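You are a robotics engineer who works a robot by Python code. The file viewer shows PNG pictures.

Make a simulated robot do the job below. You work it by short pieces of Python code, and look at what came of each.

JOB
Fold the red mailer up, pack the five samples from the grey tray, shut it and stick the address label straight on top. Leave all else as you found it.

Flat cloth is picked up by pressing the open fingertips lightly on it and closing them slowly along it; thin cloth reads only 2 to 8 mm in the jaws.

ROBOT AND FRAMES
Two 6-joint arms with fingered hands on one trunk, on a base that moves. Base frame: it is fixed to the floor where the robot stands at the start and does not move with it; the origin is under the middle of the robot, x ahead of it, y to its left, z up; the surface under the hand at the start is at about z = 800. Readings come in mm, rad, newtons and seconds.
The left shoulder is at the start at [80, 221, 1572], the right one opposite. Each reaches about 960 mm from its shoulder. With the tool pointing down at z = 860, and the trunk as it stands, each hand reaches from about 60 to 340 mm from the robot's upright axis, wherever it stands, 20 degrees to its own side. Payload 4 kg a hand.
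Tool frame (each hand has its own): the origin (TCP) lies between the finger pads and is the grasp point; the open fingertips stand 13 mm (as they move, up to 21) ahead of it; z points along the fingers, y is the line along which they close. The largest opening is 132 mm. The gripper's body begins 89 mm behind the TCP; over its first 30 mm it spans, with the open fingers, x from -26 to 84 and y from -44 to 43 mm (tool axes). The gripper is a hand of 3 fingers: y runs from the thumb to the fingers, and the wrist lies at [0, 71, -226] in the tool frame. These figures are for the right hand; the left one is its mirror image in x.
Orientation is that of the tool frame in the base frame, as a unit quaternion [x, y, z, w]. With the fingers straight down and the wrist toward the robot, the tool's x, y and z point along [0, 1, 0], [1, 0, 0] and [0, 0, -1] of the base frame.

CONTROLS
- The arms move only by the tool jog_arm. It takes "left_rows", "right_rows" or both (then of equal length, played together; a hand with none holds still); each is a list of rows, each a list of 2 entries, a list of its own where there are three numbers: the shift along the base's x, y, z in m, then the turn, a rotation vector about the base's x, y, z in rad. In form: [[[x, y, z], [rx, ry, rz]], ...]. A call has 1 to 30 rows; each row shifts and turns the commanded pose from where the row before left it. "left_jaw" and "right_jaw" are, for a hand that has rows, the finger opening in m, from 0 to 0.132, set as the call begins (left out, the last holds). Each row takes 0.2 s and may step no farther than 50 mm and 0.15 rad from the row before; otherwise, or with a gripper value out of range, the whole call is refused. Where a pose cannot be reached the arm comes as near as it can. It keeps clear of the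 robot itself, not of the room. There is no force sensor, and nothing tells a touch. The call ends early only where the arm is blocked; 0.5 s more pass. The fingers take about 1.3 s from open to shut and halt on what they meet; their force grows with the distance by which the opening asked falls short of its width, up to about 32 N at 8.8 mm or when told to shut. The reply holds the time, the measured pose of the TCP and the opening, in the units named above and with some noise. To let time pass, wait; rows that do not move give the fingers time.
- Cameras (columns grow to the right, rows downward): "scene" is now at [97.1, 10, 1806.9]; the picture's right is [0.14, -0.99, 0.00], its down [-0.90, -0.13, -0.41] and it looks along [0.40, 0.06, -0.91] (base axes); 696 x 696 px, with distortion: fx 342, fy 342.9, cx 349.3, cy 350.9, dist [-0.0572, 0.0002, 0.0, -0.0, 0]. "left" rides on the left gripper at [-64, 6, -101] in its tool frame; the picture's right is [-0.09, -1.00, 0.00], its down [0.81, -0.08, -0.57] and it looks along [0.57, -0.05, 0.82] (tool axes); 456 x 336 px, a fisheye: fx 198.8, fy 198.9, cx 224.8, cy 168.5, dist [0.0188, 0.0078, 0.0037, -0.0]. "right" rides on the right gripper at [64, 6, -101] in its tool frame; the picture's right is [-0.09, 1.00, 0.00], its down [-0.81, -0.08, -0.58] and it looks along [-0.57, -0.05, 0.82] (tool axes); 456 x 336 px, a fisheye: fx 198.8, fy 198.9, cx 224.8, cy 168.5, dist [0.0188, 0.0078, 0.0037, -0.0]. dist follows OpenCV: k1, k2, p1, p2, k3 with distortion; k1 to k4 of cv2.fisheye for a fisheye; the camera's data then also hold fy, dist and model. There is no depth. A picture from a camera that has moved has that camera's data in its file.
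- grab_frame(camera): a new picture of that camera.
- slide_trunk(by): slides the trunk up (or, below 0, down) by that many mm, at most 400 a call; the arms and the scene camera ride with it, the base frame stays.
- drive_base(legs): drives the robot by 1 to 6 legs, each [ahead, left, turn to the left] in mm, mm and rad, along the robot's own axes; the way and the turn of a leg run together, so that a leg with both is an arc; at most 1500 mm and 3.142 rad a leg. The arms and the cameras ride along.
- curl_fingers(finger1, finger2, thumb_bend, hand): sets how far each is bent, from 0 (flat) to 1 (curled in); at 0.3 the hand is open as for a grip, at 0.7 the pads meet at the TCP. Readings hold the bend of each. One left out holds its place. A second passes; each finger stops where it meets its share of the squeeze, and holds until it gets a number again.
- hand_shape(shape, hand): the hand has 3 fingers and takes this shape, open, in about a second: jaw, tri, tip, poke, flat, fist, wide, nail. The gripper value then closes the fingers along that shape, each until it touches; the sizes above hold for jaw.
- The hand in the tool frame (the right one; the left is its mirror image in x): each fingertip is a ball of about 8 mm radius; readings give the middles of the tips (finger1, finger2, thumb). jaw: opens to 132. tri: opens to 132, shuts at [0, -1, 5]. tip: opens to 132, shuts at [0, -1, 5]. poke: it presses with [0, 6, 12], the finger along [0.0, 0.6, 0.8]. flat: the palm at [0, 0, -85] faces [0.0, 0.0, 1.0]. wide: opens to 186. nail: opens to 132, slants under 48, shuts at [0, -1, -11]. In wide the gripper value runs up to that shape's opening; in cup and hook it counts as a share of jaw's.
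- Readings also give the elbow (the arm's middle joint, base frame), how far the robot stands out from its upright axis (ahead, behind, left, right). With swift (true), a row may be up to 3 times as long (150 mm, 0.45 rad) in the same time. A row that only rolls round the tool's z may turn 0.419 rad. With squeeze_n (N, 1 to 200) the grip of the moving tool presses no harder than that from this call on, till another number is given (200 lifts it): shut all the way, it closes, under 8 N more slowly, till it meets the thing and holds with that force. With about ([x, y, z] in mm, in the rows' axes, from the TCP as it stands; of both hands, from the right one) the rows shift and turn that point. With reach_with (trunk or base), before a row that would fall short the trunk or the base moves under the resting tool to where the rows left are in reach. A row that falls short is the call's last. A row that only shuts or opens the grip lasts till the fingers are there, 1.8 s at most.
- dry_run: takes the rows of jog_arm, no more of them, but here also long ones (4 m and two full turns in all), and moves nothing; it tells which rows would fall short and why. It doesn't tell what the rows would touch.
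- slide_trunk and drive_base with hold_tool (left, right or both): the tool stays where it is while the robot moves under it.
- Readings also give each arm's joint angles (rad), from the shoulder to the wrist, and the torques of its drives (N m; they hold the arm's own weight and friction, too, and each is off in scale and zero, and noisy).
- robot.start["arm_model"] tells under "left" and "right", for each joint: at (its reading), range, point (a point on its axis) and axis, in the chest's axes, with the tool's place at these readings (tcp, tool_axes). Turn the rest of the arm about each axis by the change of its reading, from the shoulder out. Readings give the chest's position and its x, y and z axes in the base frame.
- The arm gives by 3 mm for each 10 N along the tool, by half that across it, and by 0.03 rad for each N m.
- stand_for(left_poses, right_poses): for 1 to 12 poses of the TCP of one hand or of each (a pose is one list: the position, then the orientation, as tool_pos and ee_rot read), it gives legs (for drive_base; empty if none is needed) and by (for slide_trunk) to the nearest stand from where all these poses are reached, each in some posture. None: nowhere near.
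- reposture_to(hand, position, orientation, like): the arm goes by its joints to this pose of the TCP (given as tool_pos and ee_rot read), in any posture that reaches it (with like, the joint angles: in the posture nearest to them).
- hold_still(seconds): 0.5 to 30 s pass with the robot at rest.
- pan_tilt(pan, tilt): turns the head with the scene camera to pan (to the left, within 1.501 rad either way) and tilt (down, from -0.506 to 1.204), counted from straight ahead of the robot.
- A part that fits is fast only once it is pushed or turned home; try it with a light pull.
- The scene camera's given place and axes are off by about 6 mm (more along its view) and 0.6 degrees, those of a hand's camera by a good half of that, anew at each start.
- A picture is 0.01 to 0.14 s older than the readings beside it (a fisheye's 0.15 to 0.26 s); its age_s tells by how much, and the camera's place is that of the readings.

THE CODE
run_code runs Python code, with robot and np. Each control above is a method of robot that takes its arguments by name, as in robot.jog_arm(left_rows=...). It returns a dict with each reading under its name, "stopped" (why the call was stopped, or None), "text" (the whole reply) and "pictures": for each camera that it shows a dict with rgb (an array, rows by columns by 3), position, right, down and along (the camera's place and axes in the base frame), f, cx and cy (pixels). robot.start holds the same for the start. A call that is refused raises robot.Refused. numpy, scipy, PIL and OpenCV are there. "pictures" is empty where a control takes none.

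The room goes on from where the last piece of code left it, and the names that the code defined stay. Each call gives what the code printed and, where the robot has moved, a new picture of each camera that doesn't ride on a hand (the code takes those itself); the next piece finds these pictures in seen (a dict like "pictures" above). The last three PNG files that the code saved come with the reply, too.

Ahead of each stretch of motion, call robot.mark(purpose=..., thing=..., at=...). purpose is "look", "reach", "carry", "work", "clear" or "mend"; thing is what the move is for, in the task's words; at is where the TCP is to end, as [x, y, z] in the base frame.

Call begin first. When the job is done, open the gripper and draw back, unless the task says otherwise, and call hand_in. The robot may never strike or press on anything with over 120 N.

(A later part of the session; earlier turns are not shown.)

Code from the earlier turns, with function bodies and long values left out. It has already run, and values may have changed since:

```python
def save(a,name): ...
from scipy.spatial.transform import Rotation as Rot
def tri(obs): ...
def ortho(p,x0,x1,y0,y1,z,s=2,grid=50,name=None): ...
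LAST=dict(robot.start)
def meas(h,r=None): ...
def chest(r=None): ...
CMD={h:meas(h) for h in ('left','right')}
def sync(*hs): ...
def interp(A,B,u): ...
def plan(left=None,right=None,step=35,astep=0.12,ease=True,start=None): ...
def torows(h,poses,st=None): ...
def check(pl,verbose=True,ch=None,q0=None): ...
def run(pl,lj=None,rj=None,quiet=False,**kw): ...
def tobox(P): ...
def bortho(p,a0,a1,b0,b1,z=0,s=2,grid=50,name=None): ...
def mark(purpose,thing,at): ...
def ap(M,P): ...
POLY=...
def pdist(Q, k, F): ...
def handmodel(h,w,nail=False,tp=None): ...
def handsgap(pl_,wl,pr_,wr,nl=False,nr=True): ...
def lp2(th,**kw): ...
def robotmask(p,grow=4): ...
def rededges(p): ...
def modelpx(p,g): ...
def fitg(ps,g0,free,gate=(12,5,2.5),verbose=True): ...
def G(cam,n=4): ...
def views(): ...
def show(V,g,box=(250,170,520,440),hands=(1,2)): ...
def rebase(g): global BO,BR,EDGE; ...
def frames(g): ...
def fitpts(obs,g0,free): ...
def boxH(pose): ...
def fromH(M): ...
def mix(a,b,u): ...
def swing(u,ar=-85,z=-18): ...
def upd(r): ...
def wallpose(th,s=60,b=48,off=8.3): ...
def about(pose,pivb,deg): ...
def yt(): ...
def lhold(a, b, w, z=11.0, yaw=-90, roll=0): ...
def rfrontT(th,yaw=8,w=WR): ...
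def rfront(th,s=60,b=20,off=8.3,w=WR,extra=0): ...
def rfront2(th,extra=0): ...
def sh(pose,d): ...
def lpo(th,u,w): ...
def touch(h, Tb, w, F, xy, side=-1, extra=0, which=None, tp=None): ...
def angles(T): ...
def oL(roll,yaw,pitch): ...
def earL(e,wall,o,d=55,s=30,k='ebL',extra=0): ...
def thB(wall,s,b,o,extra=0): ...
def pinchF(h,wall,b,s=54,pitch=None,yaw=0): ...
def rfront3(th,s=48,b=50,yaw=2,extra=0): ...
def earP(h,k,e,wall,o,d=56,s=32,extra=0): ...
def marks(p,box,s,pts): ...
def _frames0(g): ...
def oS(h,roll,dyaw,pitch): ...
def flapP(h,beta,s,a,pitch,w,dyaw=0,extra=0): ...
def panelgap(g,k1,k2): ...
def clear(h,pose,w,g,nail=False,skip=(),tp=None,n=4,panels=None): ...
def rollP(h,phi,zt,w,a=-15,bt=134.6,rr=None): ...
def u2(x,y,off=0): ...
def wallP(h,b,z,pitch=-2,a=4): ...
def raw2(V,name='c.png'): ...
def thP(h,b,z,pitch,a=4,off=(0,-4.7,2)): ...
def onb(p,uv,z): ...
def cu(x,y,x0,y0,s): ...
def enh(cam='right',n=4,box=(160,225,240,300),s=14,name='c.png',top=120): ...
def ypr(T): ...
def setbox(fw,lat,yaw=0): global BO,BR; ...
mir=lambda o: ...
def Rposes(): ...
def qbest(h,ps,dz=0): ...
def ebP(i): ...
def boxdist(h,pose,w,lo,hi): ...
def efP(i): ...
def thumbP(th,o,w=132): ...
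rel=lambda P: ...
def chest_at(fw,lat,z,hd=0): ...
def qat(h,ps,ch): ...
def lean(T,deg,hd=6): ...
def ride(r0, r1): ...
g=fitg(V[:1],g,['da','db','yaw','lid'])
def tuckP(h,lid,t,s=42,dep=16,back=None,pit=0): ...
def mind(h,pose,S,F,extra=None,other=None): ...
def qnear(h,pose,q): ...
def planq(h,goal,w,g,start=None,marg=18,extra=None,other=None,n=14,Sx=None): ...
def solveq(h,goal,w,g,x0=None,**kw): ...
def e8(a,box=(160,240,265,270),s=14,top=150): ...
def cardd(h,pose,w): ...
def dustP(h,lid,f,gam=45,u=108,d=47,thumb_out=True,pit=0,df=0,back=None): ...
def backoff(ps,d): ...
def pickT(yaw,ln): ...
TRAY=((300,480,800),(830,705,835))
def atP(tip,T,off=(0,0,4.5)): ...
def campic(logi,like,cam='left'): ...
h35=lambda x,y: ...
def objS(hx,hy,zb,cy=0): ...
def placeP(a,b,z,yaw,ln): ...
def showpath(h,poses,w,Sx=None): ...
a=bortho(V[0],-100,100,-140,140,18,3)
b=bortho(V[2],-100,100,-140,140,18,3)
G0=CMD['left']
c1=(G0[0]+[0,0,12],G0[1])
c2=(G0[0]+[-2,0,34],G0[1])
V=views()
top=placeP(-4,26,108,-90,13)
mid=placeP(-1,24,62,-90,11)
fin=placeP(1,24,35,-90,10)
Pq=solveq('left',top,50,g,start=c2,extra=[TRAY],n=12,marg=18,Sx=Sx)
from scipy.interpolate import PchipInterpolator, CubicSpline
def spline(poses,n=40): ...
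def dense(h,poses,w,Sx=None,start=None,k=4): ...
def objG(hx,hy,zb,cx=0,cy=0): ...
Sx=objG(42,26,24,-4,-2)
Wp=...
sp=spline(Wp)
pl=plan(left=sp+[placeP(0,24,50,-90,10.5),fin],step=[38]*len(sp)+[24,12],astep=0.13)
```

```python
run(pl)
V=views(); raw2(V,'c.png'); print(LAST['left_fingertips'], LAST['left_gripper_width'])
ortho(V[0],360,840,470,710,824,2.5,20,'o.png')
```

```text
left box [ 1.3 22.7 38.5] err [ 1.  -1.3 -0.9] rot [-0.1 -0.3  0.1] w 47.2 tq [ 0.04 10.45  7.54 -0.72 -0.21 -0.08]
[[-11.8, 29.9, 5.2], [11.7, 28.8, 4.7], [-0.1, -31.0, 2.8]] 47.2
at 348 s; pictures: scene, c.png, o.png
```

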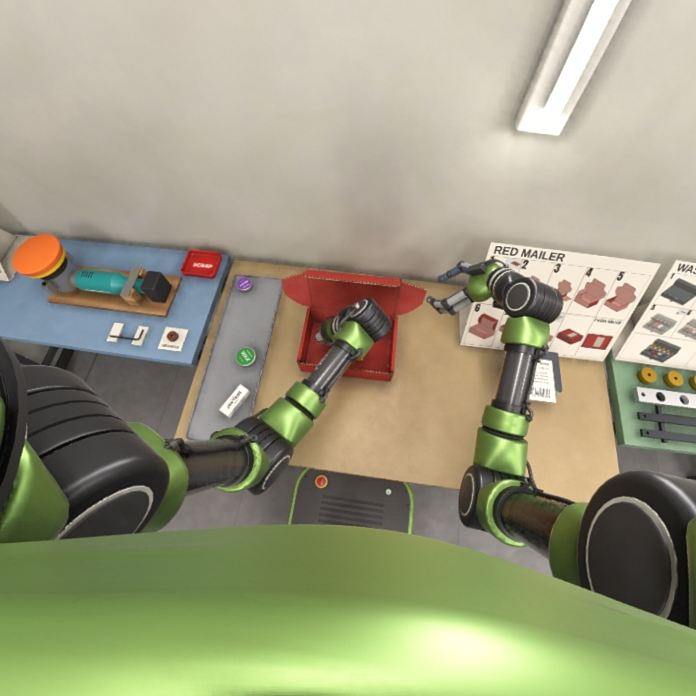

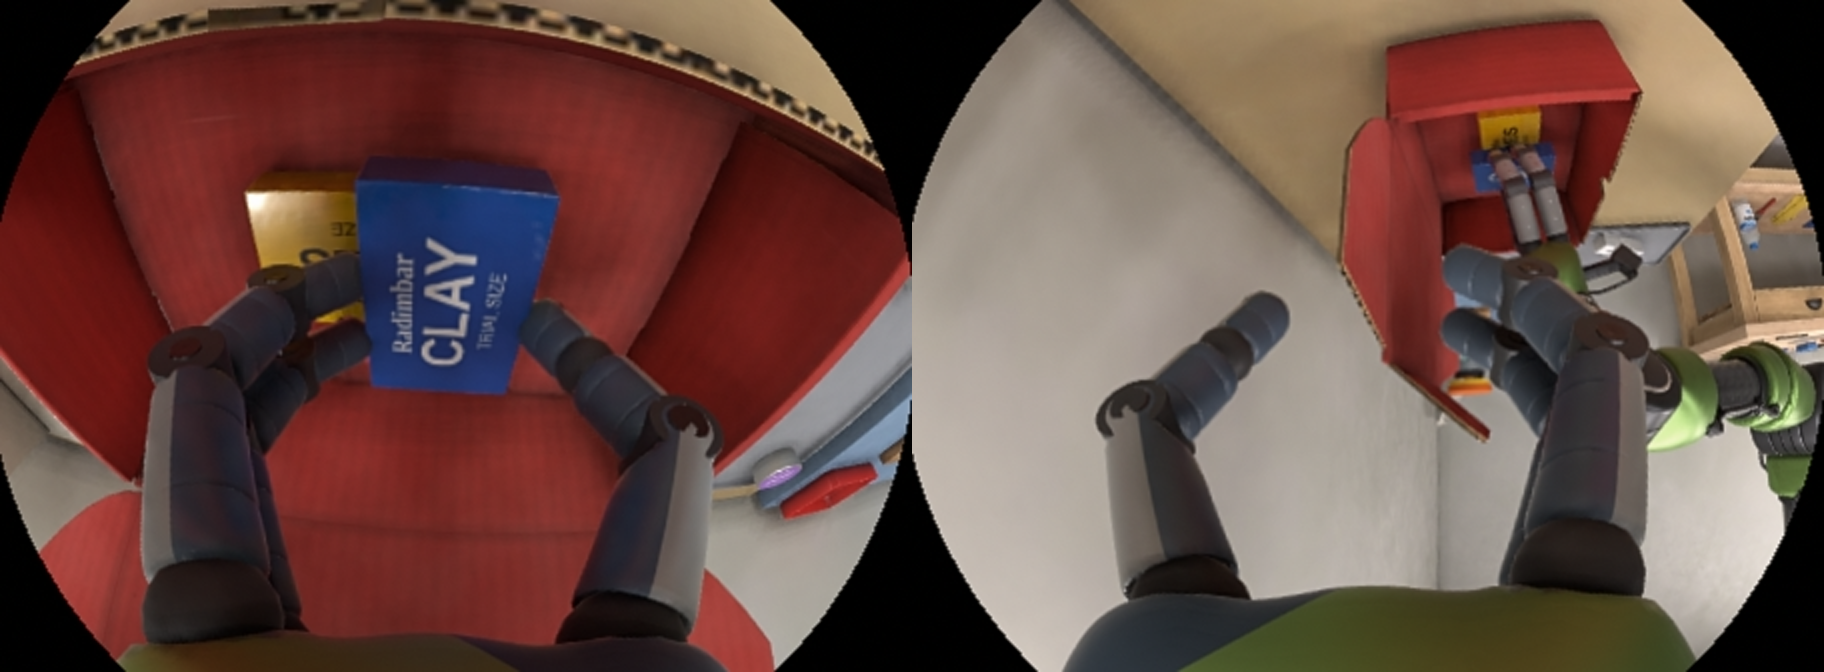

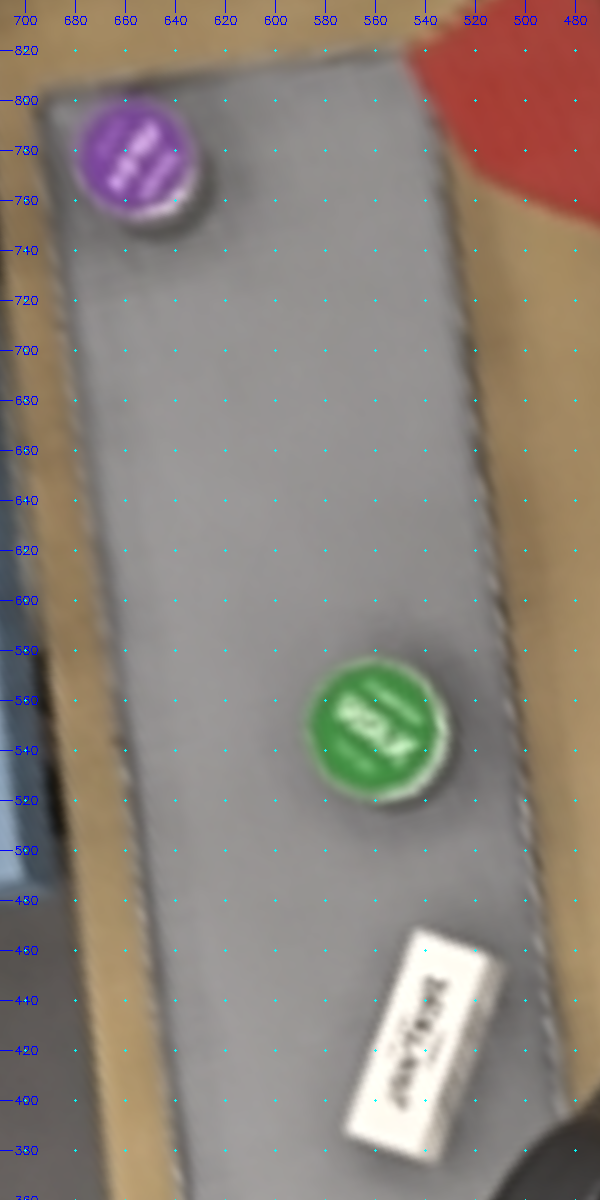

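```python
print(tri([(V[1],u2(245,191)),(V[2],u2(1541,117,912))]))
X=tri([(V[1],u2(245,191)),(V[2],u2(1541,117,912))])[0]; print(tobox(X))
for z in (18,21,23): print(z,onb(V[1],u2(245,191),z).round(1))
for z in (0,3,5): print('bot',z,onb(V[1],u2(266,172),z).round(1))
for z in (36,39,42): print('clay',z,[onb(V[1],u2(x,y),z).round(1) for x,y in ((356,181),(560,197),(507,393),(373,386))])
for z in (18,21): print('claybot',z,[onb(V[1],u2(x,y),z).round(1) for x,y in ((369,156),(548,170))])
for yaw in (-135,-145,-155,-165,-175):
  for ln in (0,8):
    print(yaw,ln,qat('left',atP([551,554,816],pickT(yaw,ln)),chest()))
for yaw in (-179,-170):
  for ln in (0,5):
    ps=placeP(-2,-70,15,yaw,ln); print('place',yaw,ln,qat('left',ps,chest()),clear('left',ps,66,g,n=4))
print(pickT(-179,5))
```

```text
(array([620.04, 239.12, 826.01]), [array([1. , 1.9]), array([ 0.6, -0.4])])
[-33.15 -39.35  26.01]
18 [-30.6 -44.3  18. ]
21 [-32.  -42.6  21. ]
23 [-33.  -41.4  23. ]
bot 0 [-29.2 -44.5   0. ]
bot 3 [-30.5 -43.1   3. ]
bot 5 [-31.3 -42.1   5. ]
clay 36 [array([-42.1,  -3.6,  36. ]), array([-42.7,  46.8,  36. ]), array([38.9, 48.6, 36. ]), array([39.8, -2.9, 36. ])]
clay 39 [array([-43.5,  -2.9,  39. ]), array([-44. ,  45.8,  39. ]), array([34.9, 47.6, 39. ]), array([35.7, -2.2, 39. ])]
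clay 42 [array([-44.8,  -2.2,  42. ]), array([-45.3,  44.8,  42. ]), array([30.8, 46.5, 42. ]), array([31.6, -1.6, 42. ])]
claybot 18 [array([-42. ,  -3.6,  18. ]), array([-42.6,  47.3,  18. ])]
claybot 21 [array([-43.1,  -3.1,  21. ]), array([-43.8,  46.4,  21. ])]
-135 0 [ 0.29 -0.2   1.76 -0.3  -0.93 -2.66]
-135 8 [ 0.39 -0.22  1.78 -0.1  -0.85 -2.77]
-145 0 [ 0.33 -0.2   1.77 -0.14 -0.88 -2.92]
-145 8 [ 0.44 -0.21  1.77  0.09 -0.85 -3.06] LIM
-155 0 [ 0.37 -0.21  1.77  0.04 -0.87  3.08] LIM
-155 8 [ 0.48 -0.2   1.75  0.26 -0.89  2.95]
-165 0 [ 0.41 -0.2   1.76  0.22 -0.9   2.8 ]
-165 8 [ 0.51 -0.17  1.73  0.41 -0.96  2.7 ]
-175 0 [ 0.45 -0.19  1.75  0.37 -0.96  2.55]
-175 8 [ 0.54 -0.15  1.71  0.52 -1.06  2.49]
place -179 0 [-0.57  0.08  1.47 -0.45 -1.   -2.39] [('base/f1tip', 4.0), ('table/f1tip', 7.0), ('front/f1mid', 7.3), ('back/thmid', 11.6)]
place -179 5 [-0.53  0.05  1.5  -0.37 -0.94 -2.42] [('base/f1tip', 3.0), ('table/f1tip', 6.0), ('front/f1mid', 7.2), ('back/thmid', 11.7)]
place -170 0 [-0.59  0.1   1.45 -0.54 -1.08 -2.21] [('base/f1tip', 4.0), ('front/f1mid', 6.4), ('table/f1tip', 7.0), ('back/thmid', 12.5)]
place -170 5 [-0.56  0.06  1.49 -0.48 -1.01 -2.21] [('base/f1tip', 3.0), ('front/f1mid', 5.6), ('table/f1tip', 6.0), ('back/thmid', 13.2)]
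[[ 0.02 -1.    0.  ]
 [-1.   -0.02 -0.09]
 [ 0.09  0.   -1.  ]]
at 348 s; pictures: none, as the robot has not moved
```

```python
def tipB(P,T): return atP(np.array(P,float),T)
preW=atP([551,553,862],pickT(-135,0))
Wp=[CMD['left'],placeP(-1,24,66,-90,11),placeP(-5,34,100,-93,11),placeP(-18,95,116,-103,9),placeP(-42,190,112,-120,4),preW]
sp=spline(Wp)
pl=plan(left=sp,step=38,astep=0.13)
dense('left',pl['left'],72); ok=check(pl)
for P,T in pl['left']: print(tobox(P).round(0),end=' ')
```

```text
hand (18.6, 'tuck/wrist', array([-0., 24., 44.])) obj None
left 11 rows; q end [ 0.29 -0.2   1.9  -0.28 -1.05 -2.7 ] min [-0.48 -0.2   1.54 -0.74 -1.87 -2.7 ] max [ 0.29  0.11  2.   -0.28 -1.05 -1.11] maxdq 0.19  
[-1. 24. 57.] [-4. 28. 91.] [-10.  51. 113.] [-16.  85. 120.] [-24. 119. 120.] [-33. 152. 119.] [-41. 186. 117.] [-48. 216. 110.] [-53. 244.  95.] [-58. 269.  76.] [-60. 281.  66.]
at 348 s; pictures: none, as the robot has not moved
```

```python
mark('clear','sample: clay',Wp[2][0])
run({'left':[CMD['left']]},lj=72,quiet=True)
mark('reach','sample: wax',preW[0])
run(pl)
upd(robot.hold_still(seconds=0.5)) if False else None
V=views(); raw2(V,'c.png'); ortho(V[1],360,620,460,660,824,4,20,'o.png')
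```

```text
left box [-59.1 280.5  68.3] err [ 0.9 -0.4  1.8] rot [-0.1 -0.1  0.2] w 70.2 tq [-0.64  4.89  6.95 -0.46  0.33 -0.18]
at 352 s; pictures: scene, c.png, o.png
```

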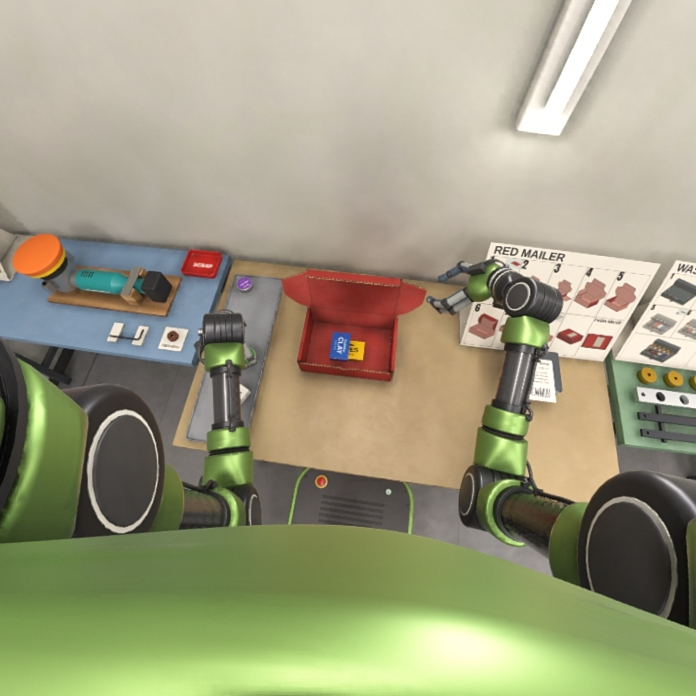

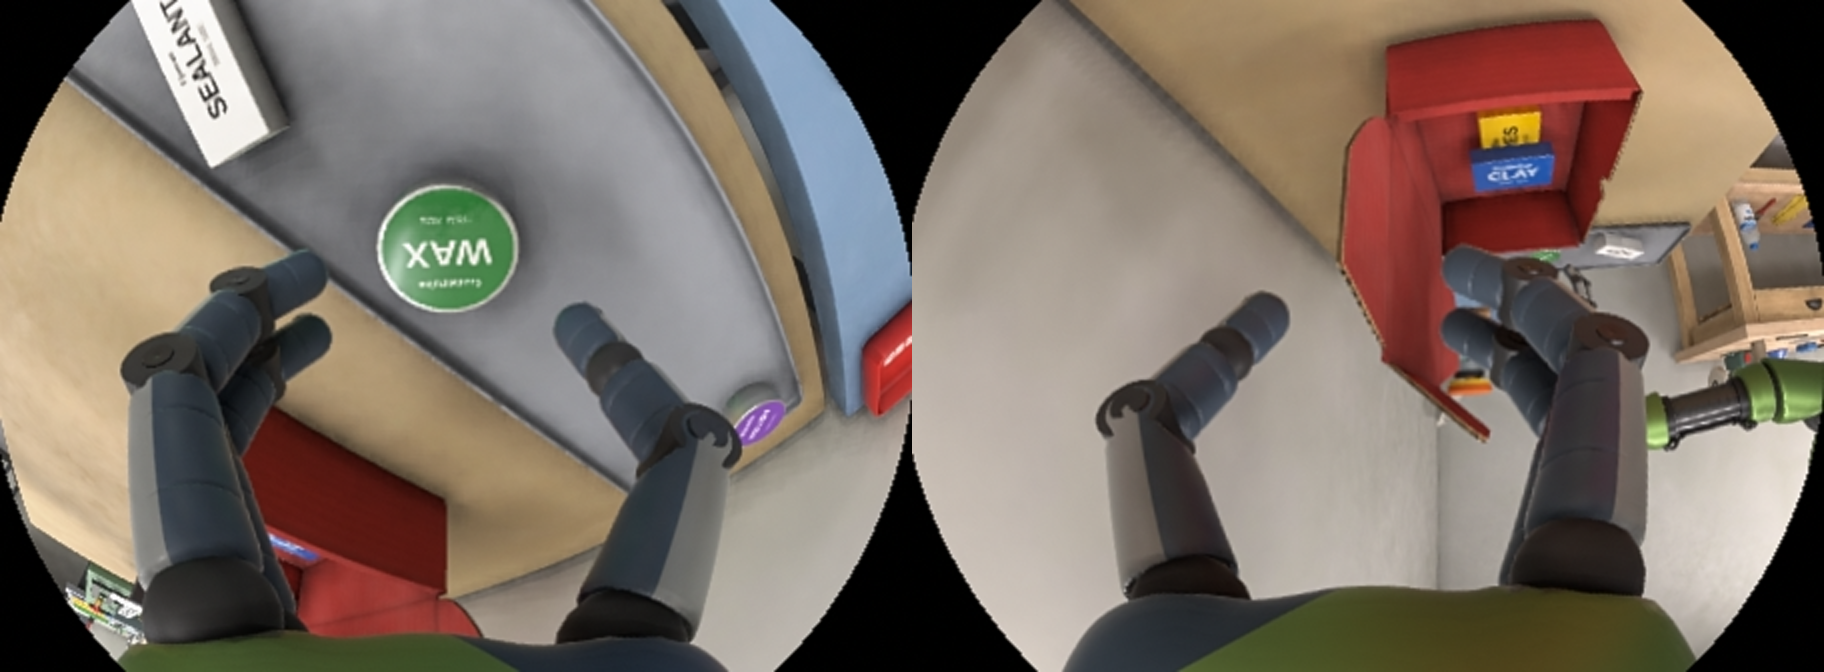

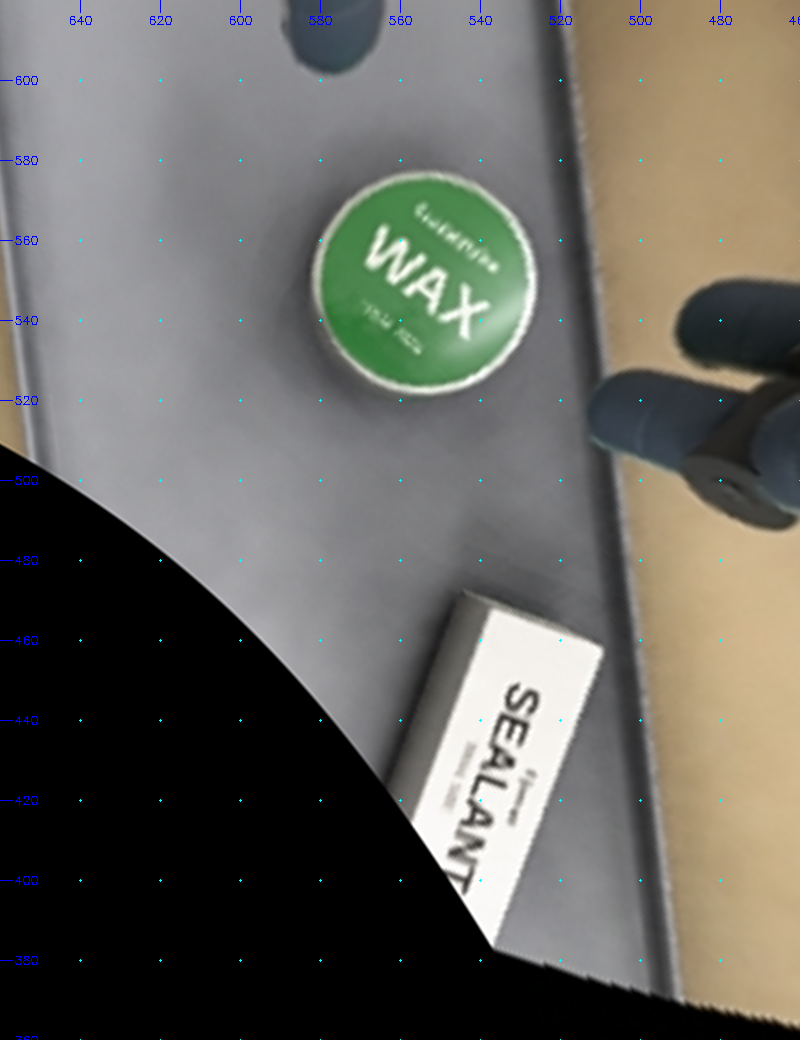

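```python
Tw=pickT(-135,0)
W=[atP([549.5,554.5,830],Tw),atP([549.5,554.5,813.5],Tw)]
pl=plan(left=W,step=[22,12]); check(pl)
mark('reach','sample: wax',W[-1][0])
run(pl,lj=68)
run({'left':[CMD['left']]},lj=40,squeeze_n=12)
V=views(); raw2(V,'c.png'); print(LAST['left_fingertips'], meas('left')[0], LAST['left_gripper_width'])
```

```text
left 4 rows; q end [ 0.29 -0.2   1.76 -0.3  -0.92 -2.66] min [ 0.29 -0.2   1.76 -0.3  -1.03 -2.69] max [ 0.29 -0.2   1.88 -0.29 -0.92 -2.66] maxdq 0.06  
left box [-61.2 281.7  18.2] err [-0.  -0.9  0.2] rot [ 0.1 -0.1  0.2] w 68.5 tq [-0.89  5.21  6.57 -0.48  0.35 -0.12]
left box [-61.2 281.5  18.1] err [-0.  -1.1  0.1] rot [-0.1 -0.1  0.2] w 49.1 tq [ 0.13  5.44  7.19 -0.37  0.3  -0.14]
[[-12.2, 33.3, 4.6], [11.5, 32.3, 5.4], [-0.8, -32.1, 3.1]] [549.6 553.4 818.1] 49.1
at 355 s; pictures: scene, c.png
```

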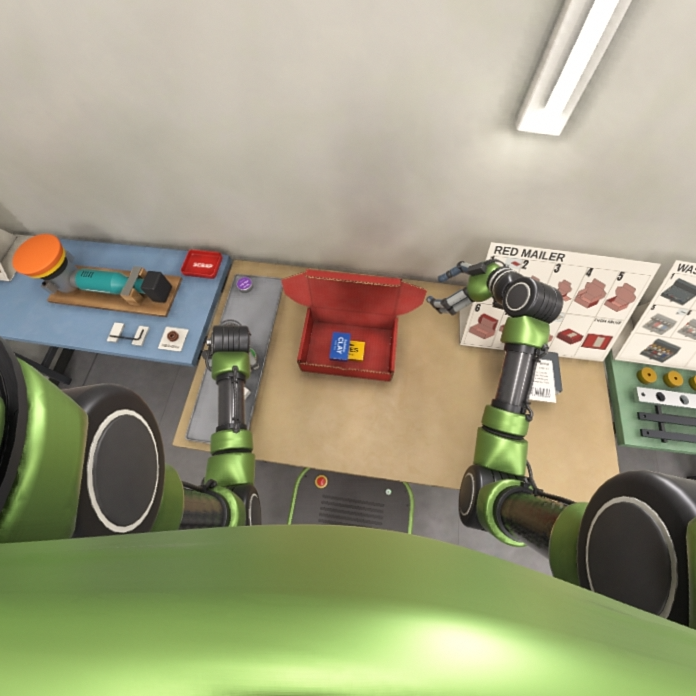

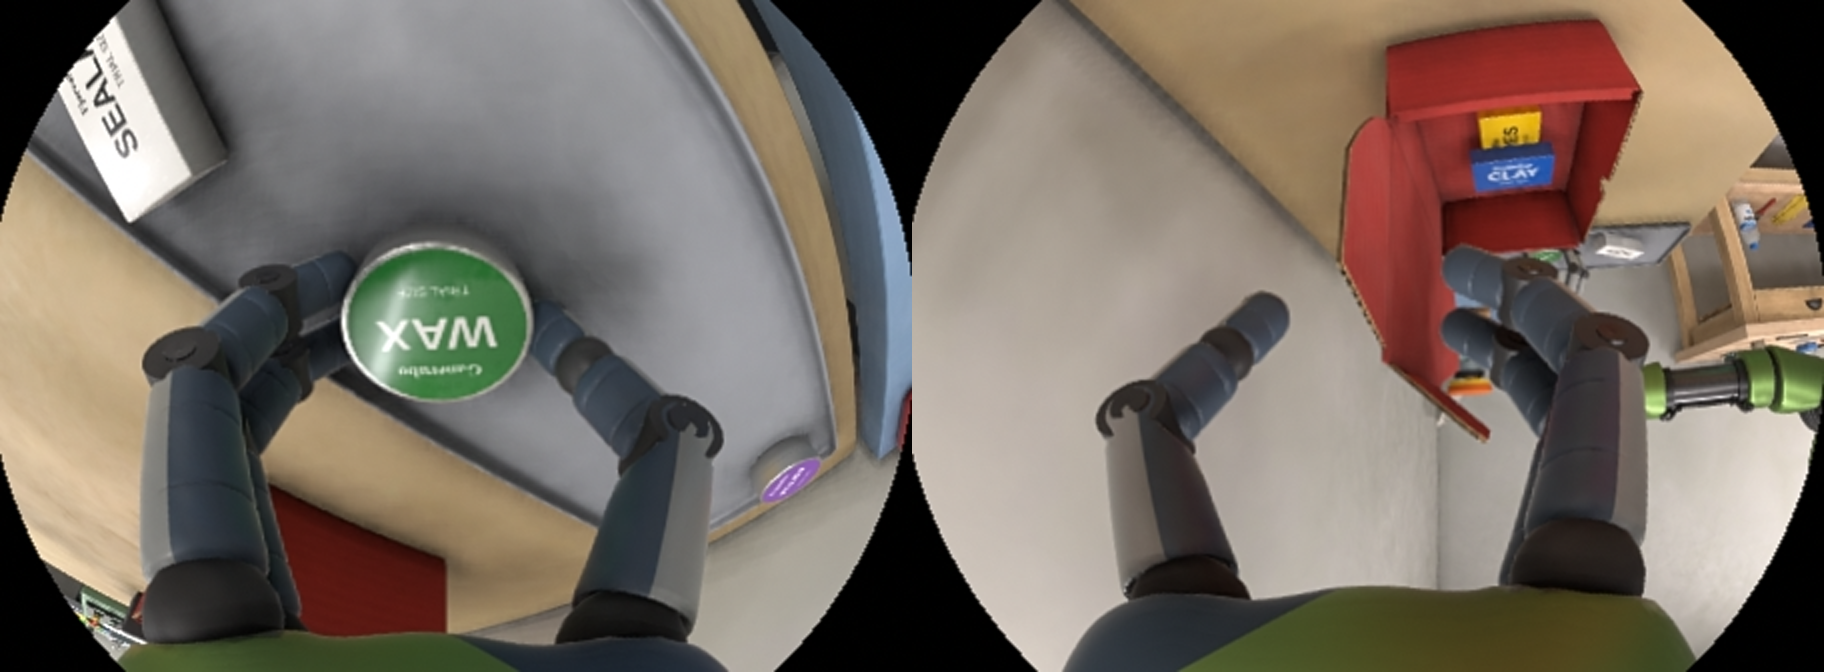

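```python
G0=CMD['left']; Sx=np.array([(23*np.cos(t),23*np.sin(t),14-5,5.) for t in np.linspace(0,2*np.pi,12,endpoint=False)])
Wp=[G0,(G0[0]+[1,-2,35],G0[1]),placeP(-52,235,92,-148,0),placeP(-30,130,114,-160,1),placeP(-10,10,112,-172,2),placeP(0,-62,92,-178,2),placeP(0.5,-75,55,-179,1)]
sp=spline(Wp,60)
finW=placeP(0.5,-73,12.7,-179,0)
pl=plan(left=sp+[placeP(0.5,-75,24,-179,0),finW],step=[36]*len(sp)+[22,10],astep=0.13)
dense('left',pl['left'],50,Sx); ok=check(pl)
for P,T in pl['left']: print(tobox(P).round(0),end=' ')
print([handsgap(p,50,CMD['right'],50) for p in pl['left'][-8:]])
print(clear('left',finW,62,g))
```

```text
hand (12.3, 'back/thmid', array([  1., -73.,  18.])) obj (14.640936780005319, 'inR', array([  0., -75.,  55.]))
left 17 rows; q end [-0.58  0.09  1.45 -0.46 -0.99 -2.38] min [-0.58 -0.21  1.45 -0.46 -1.24 -2.69] max [ 0.29  0.09  2.03 -0.29 -0.97 -2.38] maxdq 0.10  
[-61. 282.  35.] [-59. 274.  67.] [-55. 249.  89.] [-49. 219. 102.] [-42. 187. 111.] [-35. 154. 117.] [-28. 121. 118.] [-23.  88. 118.] [-17.  55. 118.] [-12.  21. 117.] [ -7. -12. 114.] [ -2. -44. 106.] [  0. -69.  85.] [  0. -75.  55.] [  0. -75.  34.] [  1. -74.  22.] [  1. -73.  17.] [(170, 'palm', 'f2tip'), (137, 'palm', 'f2tip'), (104, 'palm', 'f2tip'), (80, 'palm', 'f2tip'), (80, 'palm', 'f2tip'), (84, 'wrist', 'f2mid'), (85, 'wrist', 'f2mid'), (86, 'wrist', 'f2mid')]
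[('base/f1tip', 1.7), ('table/f1tip', 4.7), ('back/thmid', 9.7), ('front/f1mid', 10.5)]
at 355 s; pictures: none, as the robot has not moved
```

```python
mark('carry','sample: wax',finW[0])
run(pl)
V=views(); raw2(V,'c.png'); print(LAST['left_fingertips'], LAST['left_gripper_width'])
ortho(V[0],360,840,470,710,830,2.5,20,'o.png')
```

```text
left box [ -0.3 -74.6  18.9] err [-0.8 -1.6  1.7] rot [-0.1  0.1  0.1] w 46.3 tq [-0.58 11.51  6.82 -0.59  0.25 -0.21]
[[-12.8, 30.6, 4.7], [12.0, 31.6, 5.5], [0.5, -31.8, 4.4]] 46.3
at 359 s; pictures: scene, c.png, o.png
```

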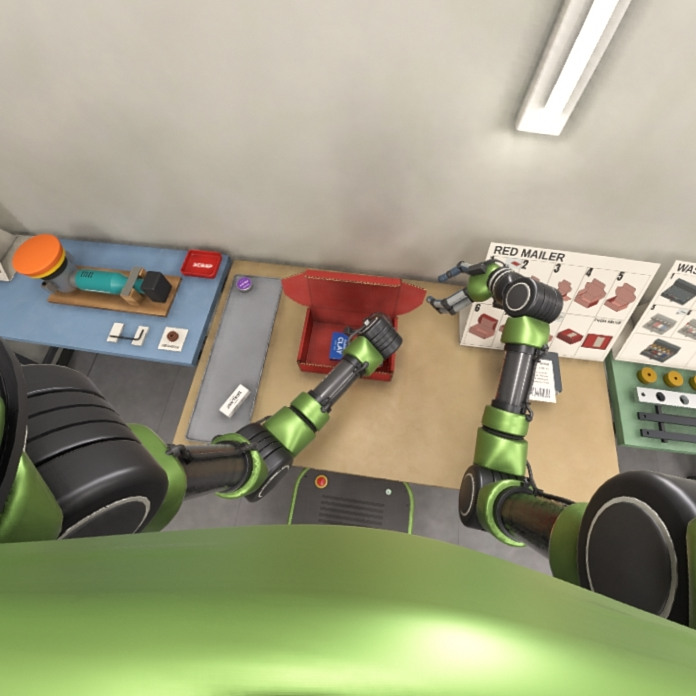

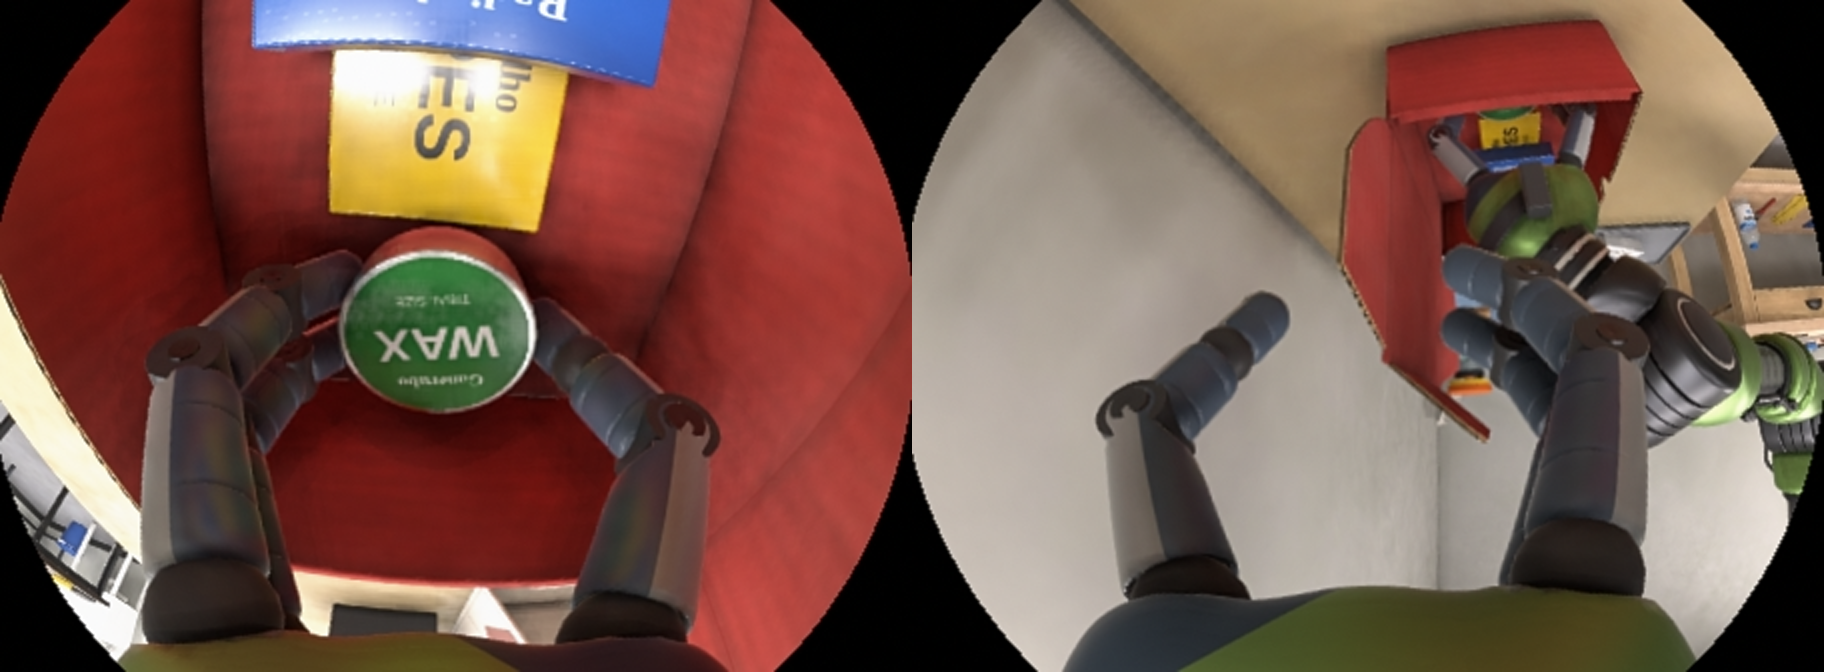

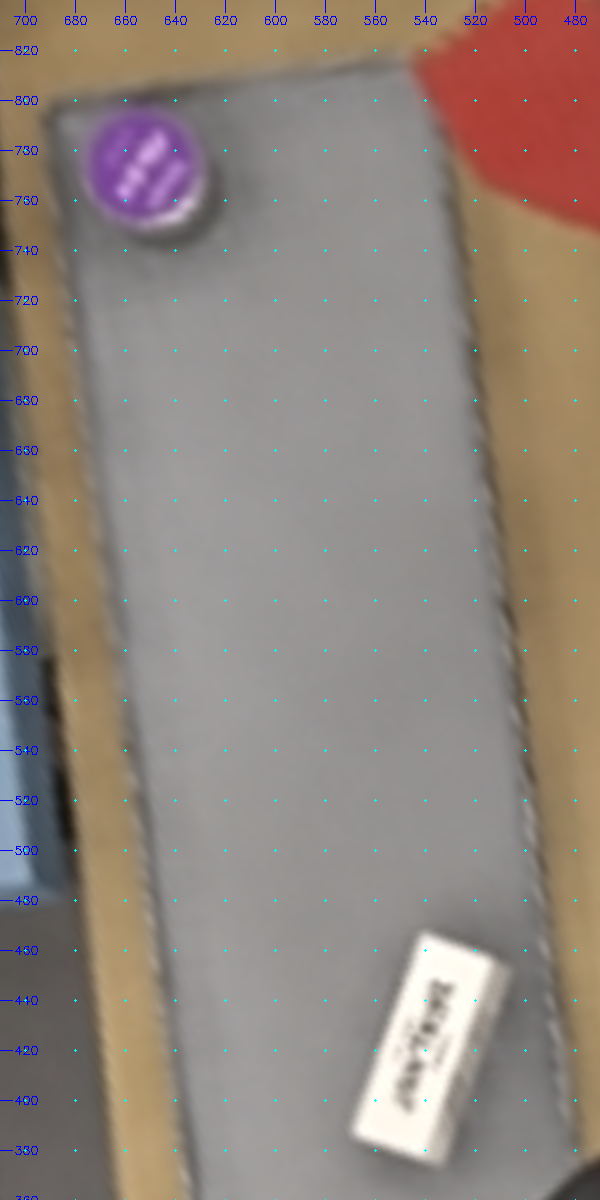

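```python
for z in (22,25): print(z,[onb(V[1],u2(x,y),z).round(1) for x,y in ((439,250),(439,412),(340,330),(537,332))])
print('bottom',[onb(V[1],u2(440,226),z).round(1) for z in (3,6)])
print('wipes',[onb(V[1],u2(x,y),20).round(1) for x,y in ((330,212),(540,231))])
Ts=pickT(-110.7,10)
preS=backoff(atP([423,538,815],Ts),48); print(qat('left',preS,chest()))
Wp=[CMD['left'],placeP(0.5,-73,50,-179,1),placeP(-2,-55,92,-176,2),placeP(-28,20,114,-160,5),placeP(-85,130,112,-138,8),placeP(-150,235,92,-122,10),preS]
sp=spline(Wp,60)
pl=plan(left=sp,step=40,astep=0.13)
dense('left',pl['left'],62); ok=check(pl)
for P,T in pl['left']: print(tobox(P).round(0),end=' ')
```

```text
22 [array([ -5.7, -49. ,  22. ]), array([  -0.4, -108.5,   22. ]), array([-33. , -77.1,  22. ]), array([ 25.6, -71.8,  22. ])]
25 [array([ -5.8, -47.7,  25. ]), array([  -0.7, -105.4,   25. ]), array([-32.2, -74.9,  25. ]), array([ 24.6, -69.8,  25. ])]
bottom [array([ -5.8, -49.2,   3. ]), array([ -5.9, -48.1,   6. ])]
wipes [array([-34.9, -41.3,  20. ]), array([ 20.1, -41.3,  20. ])]
[ 0.56 -0.57  2.15 -0.28 -0.91 -2.44]
hand (10.0, 'back/thmid', array([  0., -73.,  22.])) obj None
left 14 rows; q end [ 0.56 -0.57  2.15 -0.28 -0.91 -2.44] min [-0.57 -0.57  1.52 -0.49 -1.31 -2.46] max [ 0.56  0.08  2.2  -0.28 -0.91 -2.13] maxdq 0.17  
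[  0. -73.  36.] [ -0. -69.  74.] [ -4. -45. 103.] [-15. -12. 114.] [-28.  20. 118.] [-44.  54. 118.] [-62.  88. 118.] [-80. 122. 117.] [-99. 155. 115.] [-119.  188.  109.] [-139.  219.  101.] [-161.  249.   91.] [-185.  275.   76.] [-197.  287.   67.]
at 359 s; pictures: none, as the robot has not moved
```

```python
n1=placeP(0.5,-67,12,-179,0)
mark('carry','sample: wax',n1[0])
run({'left':[n1]},quiet=True)
mark('clear','sample: wax',Wp[2][0])
run({'left':[CMD['left']]},lj=62,quiet=True)
Wp[0]=CMD['left']; Wp[1]=placeP(0.5,-67,50,-179,1); Wp[2]=placeP(-2,-50,92,-176,2)
pl=plan(left=spline(Wp,60),step=40,astep=0.13)
mark('reach','sample: sealant',preS[0])
run(pl)
V=views(); raw2(V,'c.png'); ortho(V[1],340,520,460,660,826,4,20,'o.png')
```

```text
left box [-151.3  238.5   95.8] err [ 45.5 -48.9  29.1] rot [-0.2 -0.  -3.4] w 61.9 tq [-0.39  0.02  6.72 -0.48  0.21  0.03]
at 364 s; pictures: scene, c.png, o.png
```

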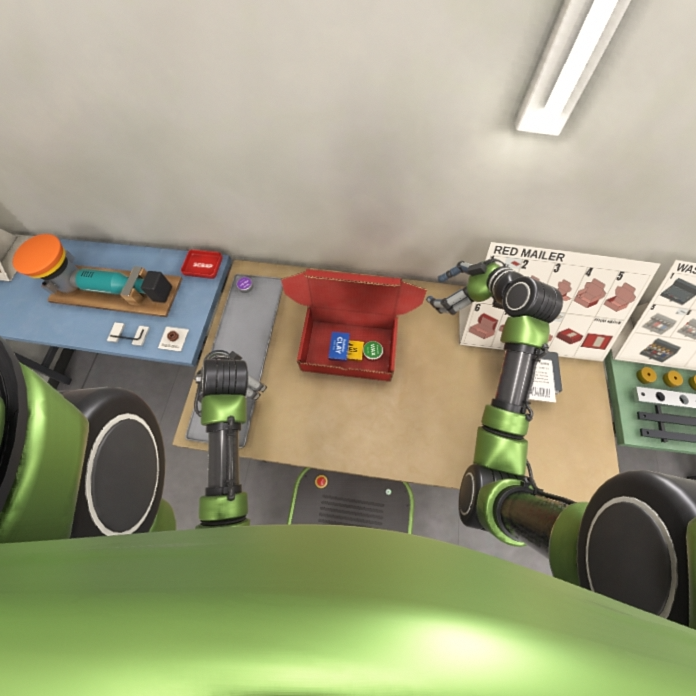

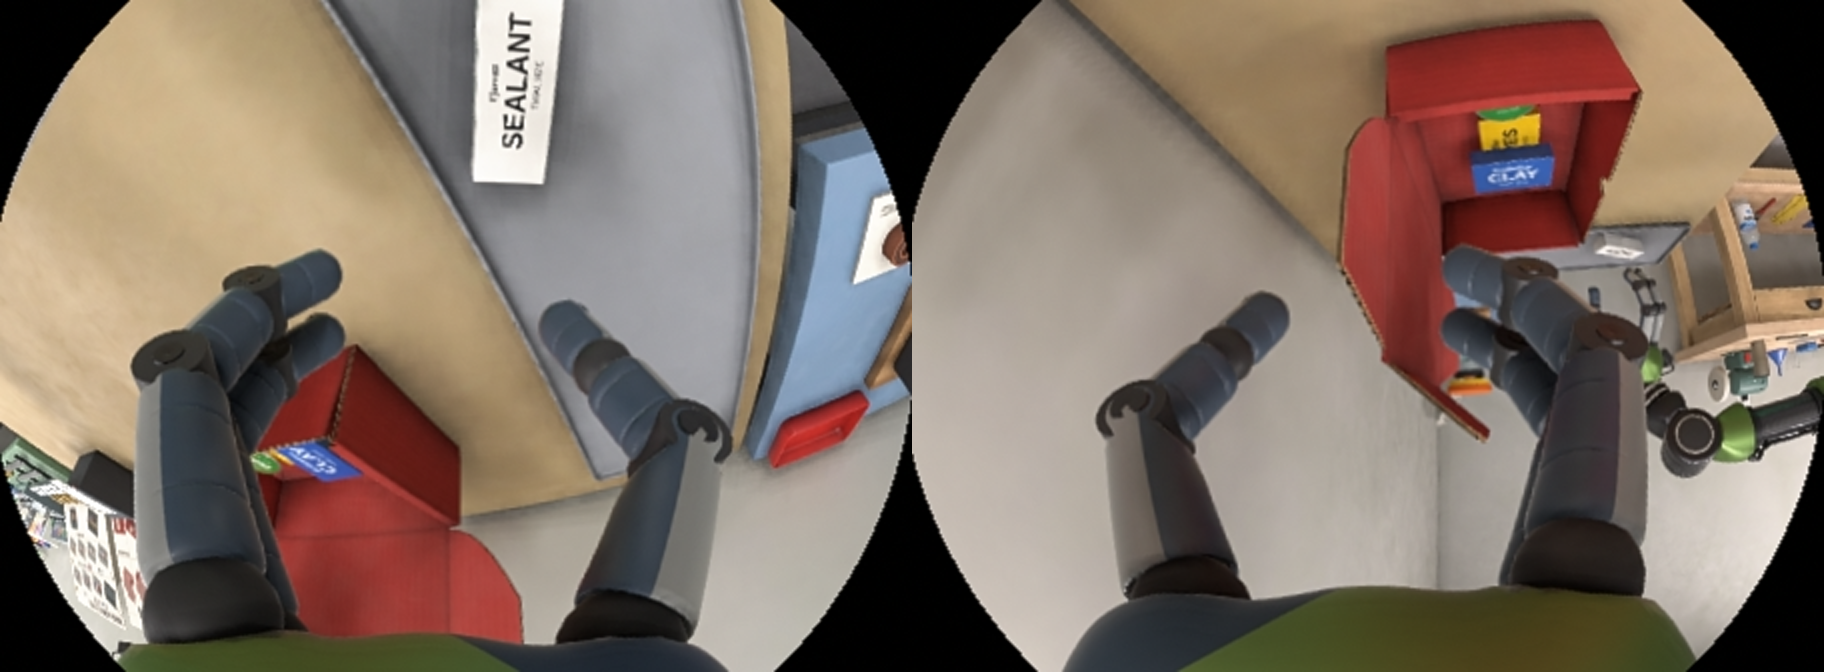

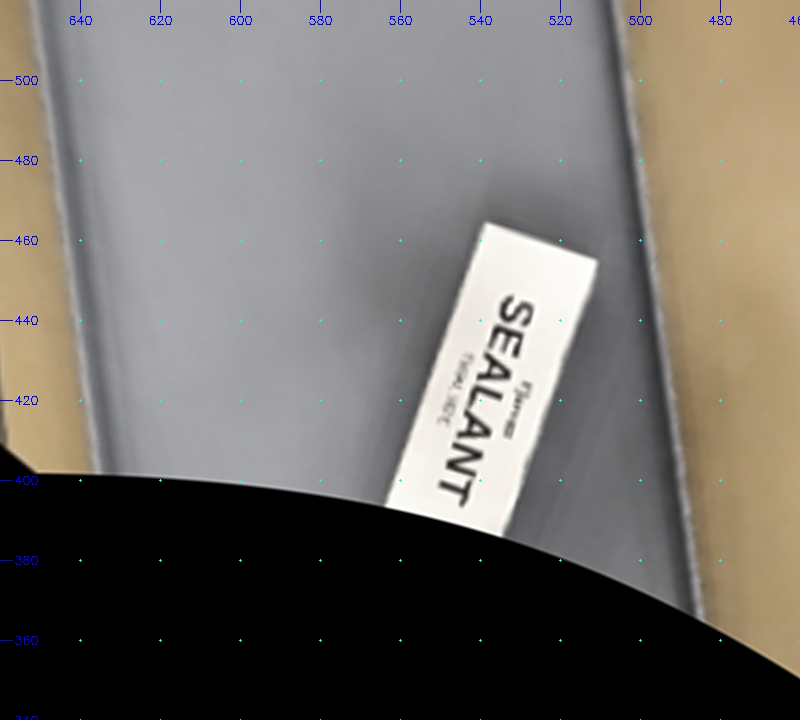

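```python
sync('left')
def dry(pl):
    kw={h+'_rows':torows(h,p[:30] if len(p)<=30 else [p[int(i)] for i in np.linspace(0,len(p)-1,30)]) for h,p in pl.items()}
    return robot.dry_run(**kw)['text']
Cs=np.array([420.5,539.5,815])
for yaw,ln,dx in ((-110,10,0),(-110,5,0),(-110,0,0),(-110,0,8),(-110,-5,0),(-110,-10,0),(-100,5,0)):
    T=pickT(yaw,ln); c=Cs+dx*np.array([0.94,-0.34,0]); gs=atP(c,T); pre=atP(c+[0,0,38],T)
    p=plan(left=[pre,gs],step=[30,20])
    print(yaw,ln,dx,qat('left',pre,chest()),qat('left',gs,chest()),dry(p)[:420]); print()
```

```text
-110 10 0 [ 0.52 -0.56  2.12 -0.32 -0.9  -2.37] [ 0.52 -0.54  1.99 -0.35 -0.8  -2.33] left hand would fall short: row 1, 2, 3, 4 (row 1: the arm would meet the robot's body; short by 13.0 mm and 0.017 rad; no clear posture reaches the last pose from here; it does with the base 71.0 mm ahead and 71.0 to the left; it does with the tool turned by [-0.105, 0.244, -0.035] rad about the base axes; with reach_with the robot looks for a place from which the rows are in reach)
left fingertips at the last pose,

-110 5 0 [ 0.43 -0.53  2.11 -0.43 -1.   -2.3 ] [ 0.43 -0.52  1.99 -0.46 -0.91 -2.25] left hand would fall short: row 1, 2, 3, 4 (row 1: the arm would meet the robot's body; short by 12.0 mm and 0.017 rad; the last pose is in reach with the trunk moved by 100.0 mm; with reach_with the robot looks for a place from which the rows are in reach)
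left fingertips at the last pose, as now bent (base frame): [[395.0, 505.0, 813.0], [417.0, 497.0, 816.0], [433.0, 575.0, 816.0]]

-110 0 0 [ 0.35 -0.5   2.09 -0.52 -1.11 -2.26] [ 0.35 -0.48  1.97 -0.55 -1.02 -2.2 ] left hand would fall short: row 1, 2, 3, 4 (row 1: the arm would meet the robot's body; short by 12.0 mm and 0.035 rad; the last pose is in reach with the trunk moved by 100.0 mm; with reach_with the robot looks for a place from which the rows are in reach)
left fingertips at the last pose, as now bent (base frame): [[395.0, 505.0, 815.0], [417.0, 497.0, 815.0], [433.0, 575.0, 816.0]]

-110 0 8 [ 0.32 -0.48  2.08 -0.53 -1.13 -2.24] [ 0.32 -0.47  1.96 -0.56 -1.04 -2.18] left hand would fall short: row 1, 2, 3 (row 1: the arm would meet the robot's body; short by 11.0 mm and 0.035 rad; the last pose is in reach with the trunk moved by 100.0 mm; with reach_with the robot looks for a place from which the rows are in reach)
left fingertips at the last pose, as now bent (base frame): [[402.0, 502.0, 815.0], [425.0, 494.0, 815.0], [441.0, 572.0, 816.0]]

-110 -5 0 [ 0.28 -0.46  2.06 -0.59 -1.21 -2.25] [ 0.28 -0.44  1.94 -0.61 -1.12 -2.18] left hand would fall short: row 1, 2, 3 (row 1: the arm would meet the robot's body; short by 7.0 mm and 0.035 rad; the last pose is in reach with the trunk moved by 50.0 mm; with reach_with the robot looks for a place from which the rows are in reach)
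left fingertips at the last pose, as now bent (base frame): [[395.0, 505.0, 816.0], [417.0, 497.0, 814.0], [433.0, 575.0, 816.0]]

-110 -10 0 [ 0.23 -0.41  2.03 -0.65 -1.3  -2.24] [ 0.23 -0.4   1.91 -0.67 -1.21 -2.17] every row is in reach
left fingertips at the last pose, as now bent (base frame): [[395.0, 505.0, 816.0], [417.0, 497.0, 812.0], [433.0, 575.0, 816.0]]

-100 5 0 [ 0.37 -0.51  2.1  -0.55 -1.12 -2.07] [ 0.37 -0.5   1.98 -0.58 -1.03 -2.01] left hand would fall short: row 1, 2, 3, 4 (row 1: the arm would meet the robot's body; short by 12.0 mm and 0.052 rad; the last pose is in reach with the trunk moved by 100.0 mm; with reach_with the robot looks for a place from which the rows are in reach)
left fingertips at the last pose, as now bent (base frame): [[401.0, 501.0, 813.0], [424.0, 497.0, 816.0], [427.0, 577.0, 816.0]]
at 364 s; pictures: scene
```

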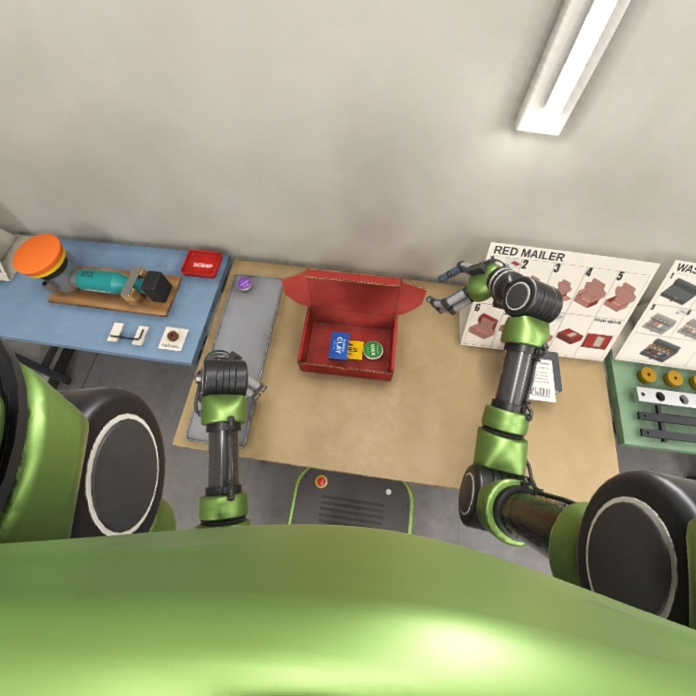

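```python
Ts=pickT(-109.5,-10); Cs=np.array([421,538.5,815.])
gs=atP(Cs,Ts); pre=backoff(gs,32)
finS=placeP(-4,-46,23+11,-179,-10); print(qat('left',finS,chest()),clear('left',finS,46,g))
pl=plan(left=spline([CMD['left'],pre,backoff(gs,12),gs],20),step=[28]*15+[14]*5,astep=0.11)
t=dry(pl); print(t[:200])
if t.startswith('every row'):
    mark('reach','sample: sealant',gs[0])
    run(pl,lj=46)
    print('out of reach' in LAST['text'])
    run({'left':[CMD['left']]},lj=18,squeeze_n=12)
    V=views(); raw2(V,'c.png'); print(LAST['left_fingertips'], meas('left')[0], LAST['left_gripper_width'])
```

```text
[-0.61  0.1   1.49 -0.57 -1.14 -2.44] [('front/f1mid', 11.2), ('back/thmid', 19.0), ('lid/thmid', 19.1), ('base/f2tip', 20.9)]
every row is in reach
left fingertips at the last pose, as now bent (base frame): [[396.0, 504.0, 817.0], [418.0, 496.0, 812.0], [434.0, 574.0, 816.0]]
left box [-191.3  280.8   20.6] err [-1.3 -2.7  1.2] rot [-0.2  0.1 -0.5] w 47.1 tq [ 0.84  1.73  5.92 -0.67  0.13 -0.32]
False
left box [-191.6  280.3   20.1] err [-1.6 -3.2  0.7] rot [-0.2  0.1 -0.6] w 27.2 tq [-0.64  2.18  5.78 -0.66  0.19 -0.12]
[[-12.0, 21.3, 5.2], [11.6, 20.3, 5.1], [-0.3, -20.8, 3.0]] [420.6 534.9 820.1] 27.2
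at 367 s; pictures: scene, c.png
```

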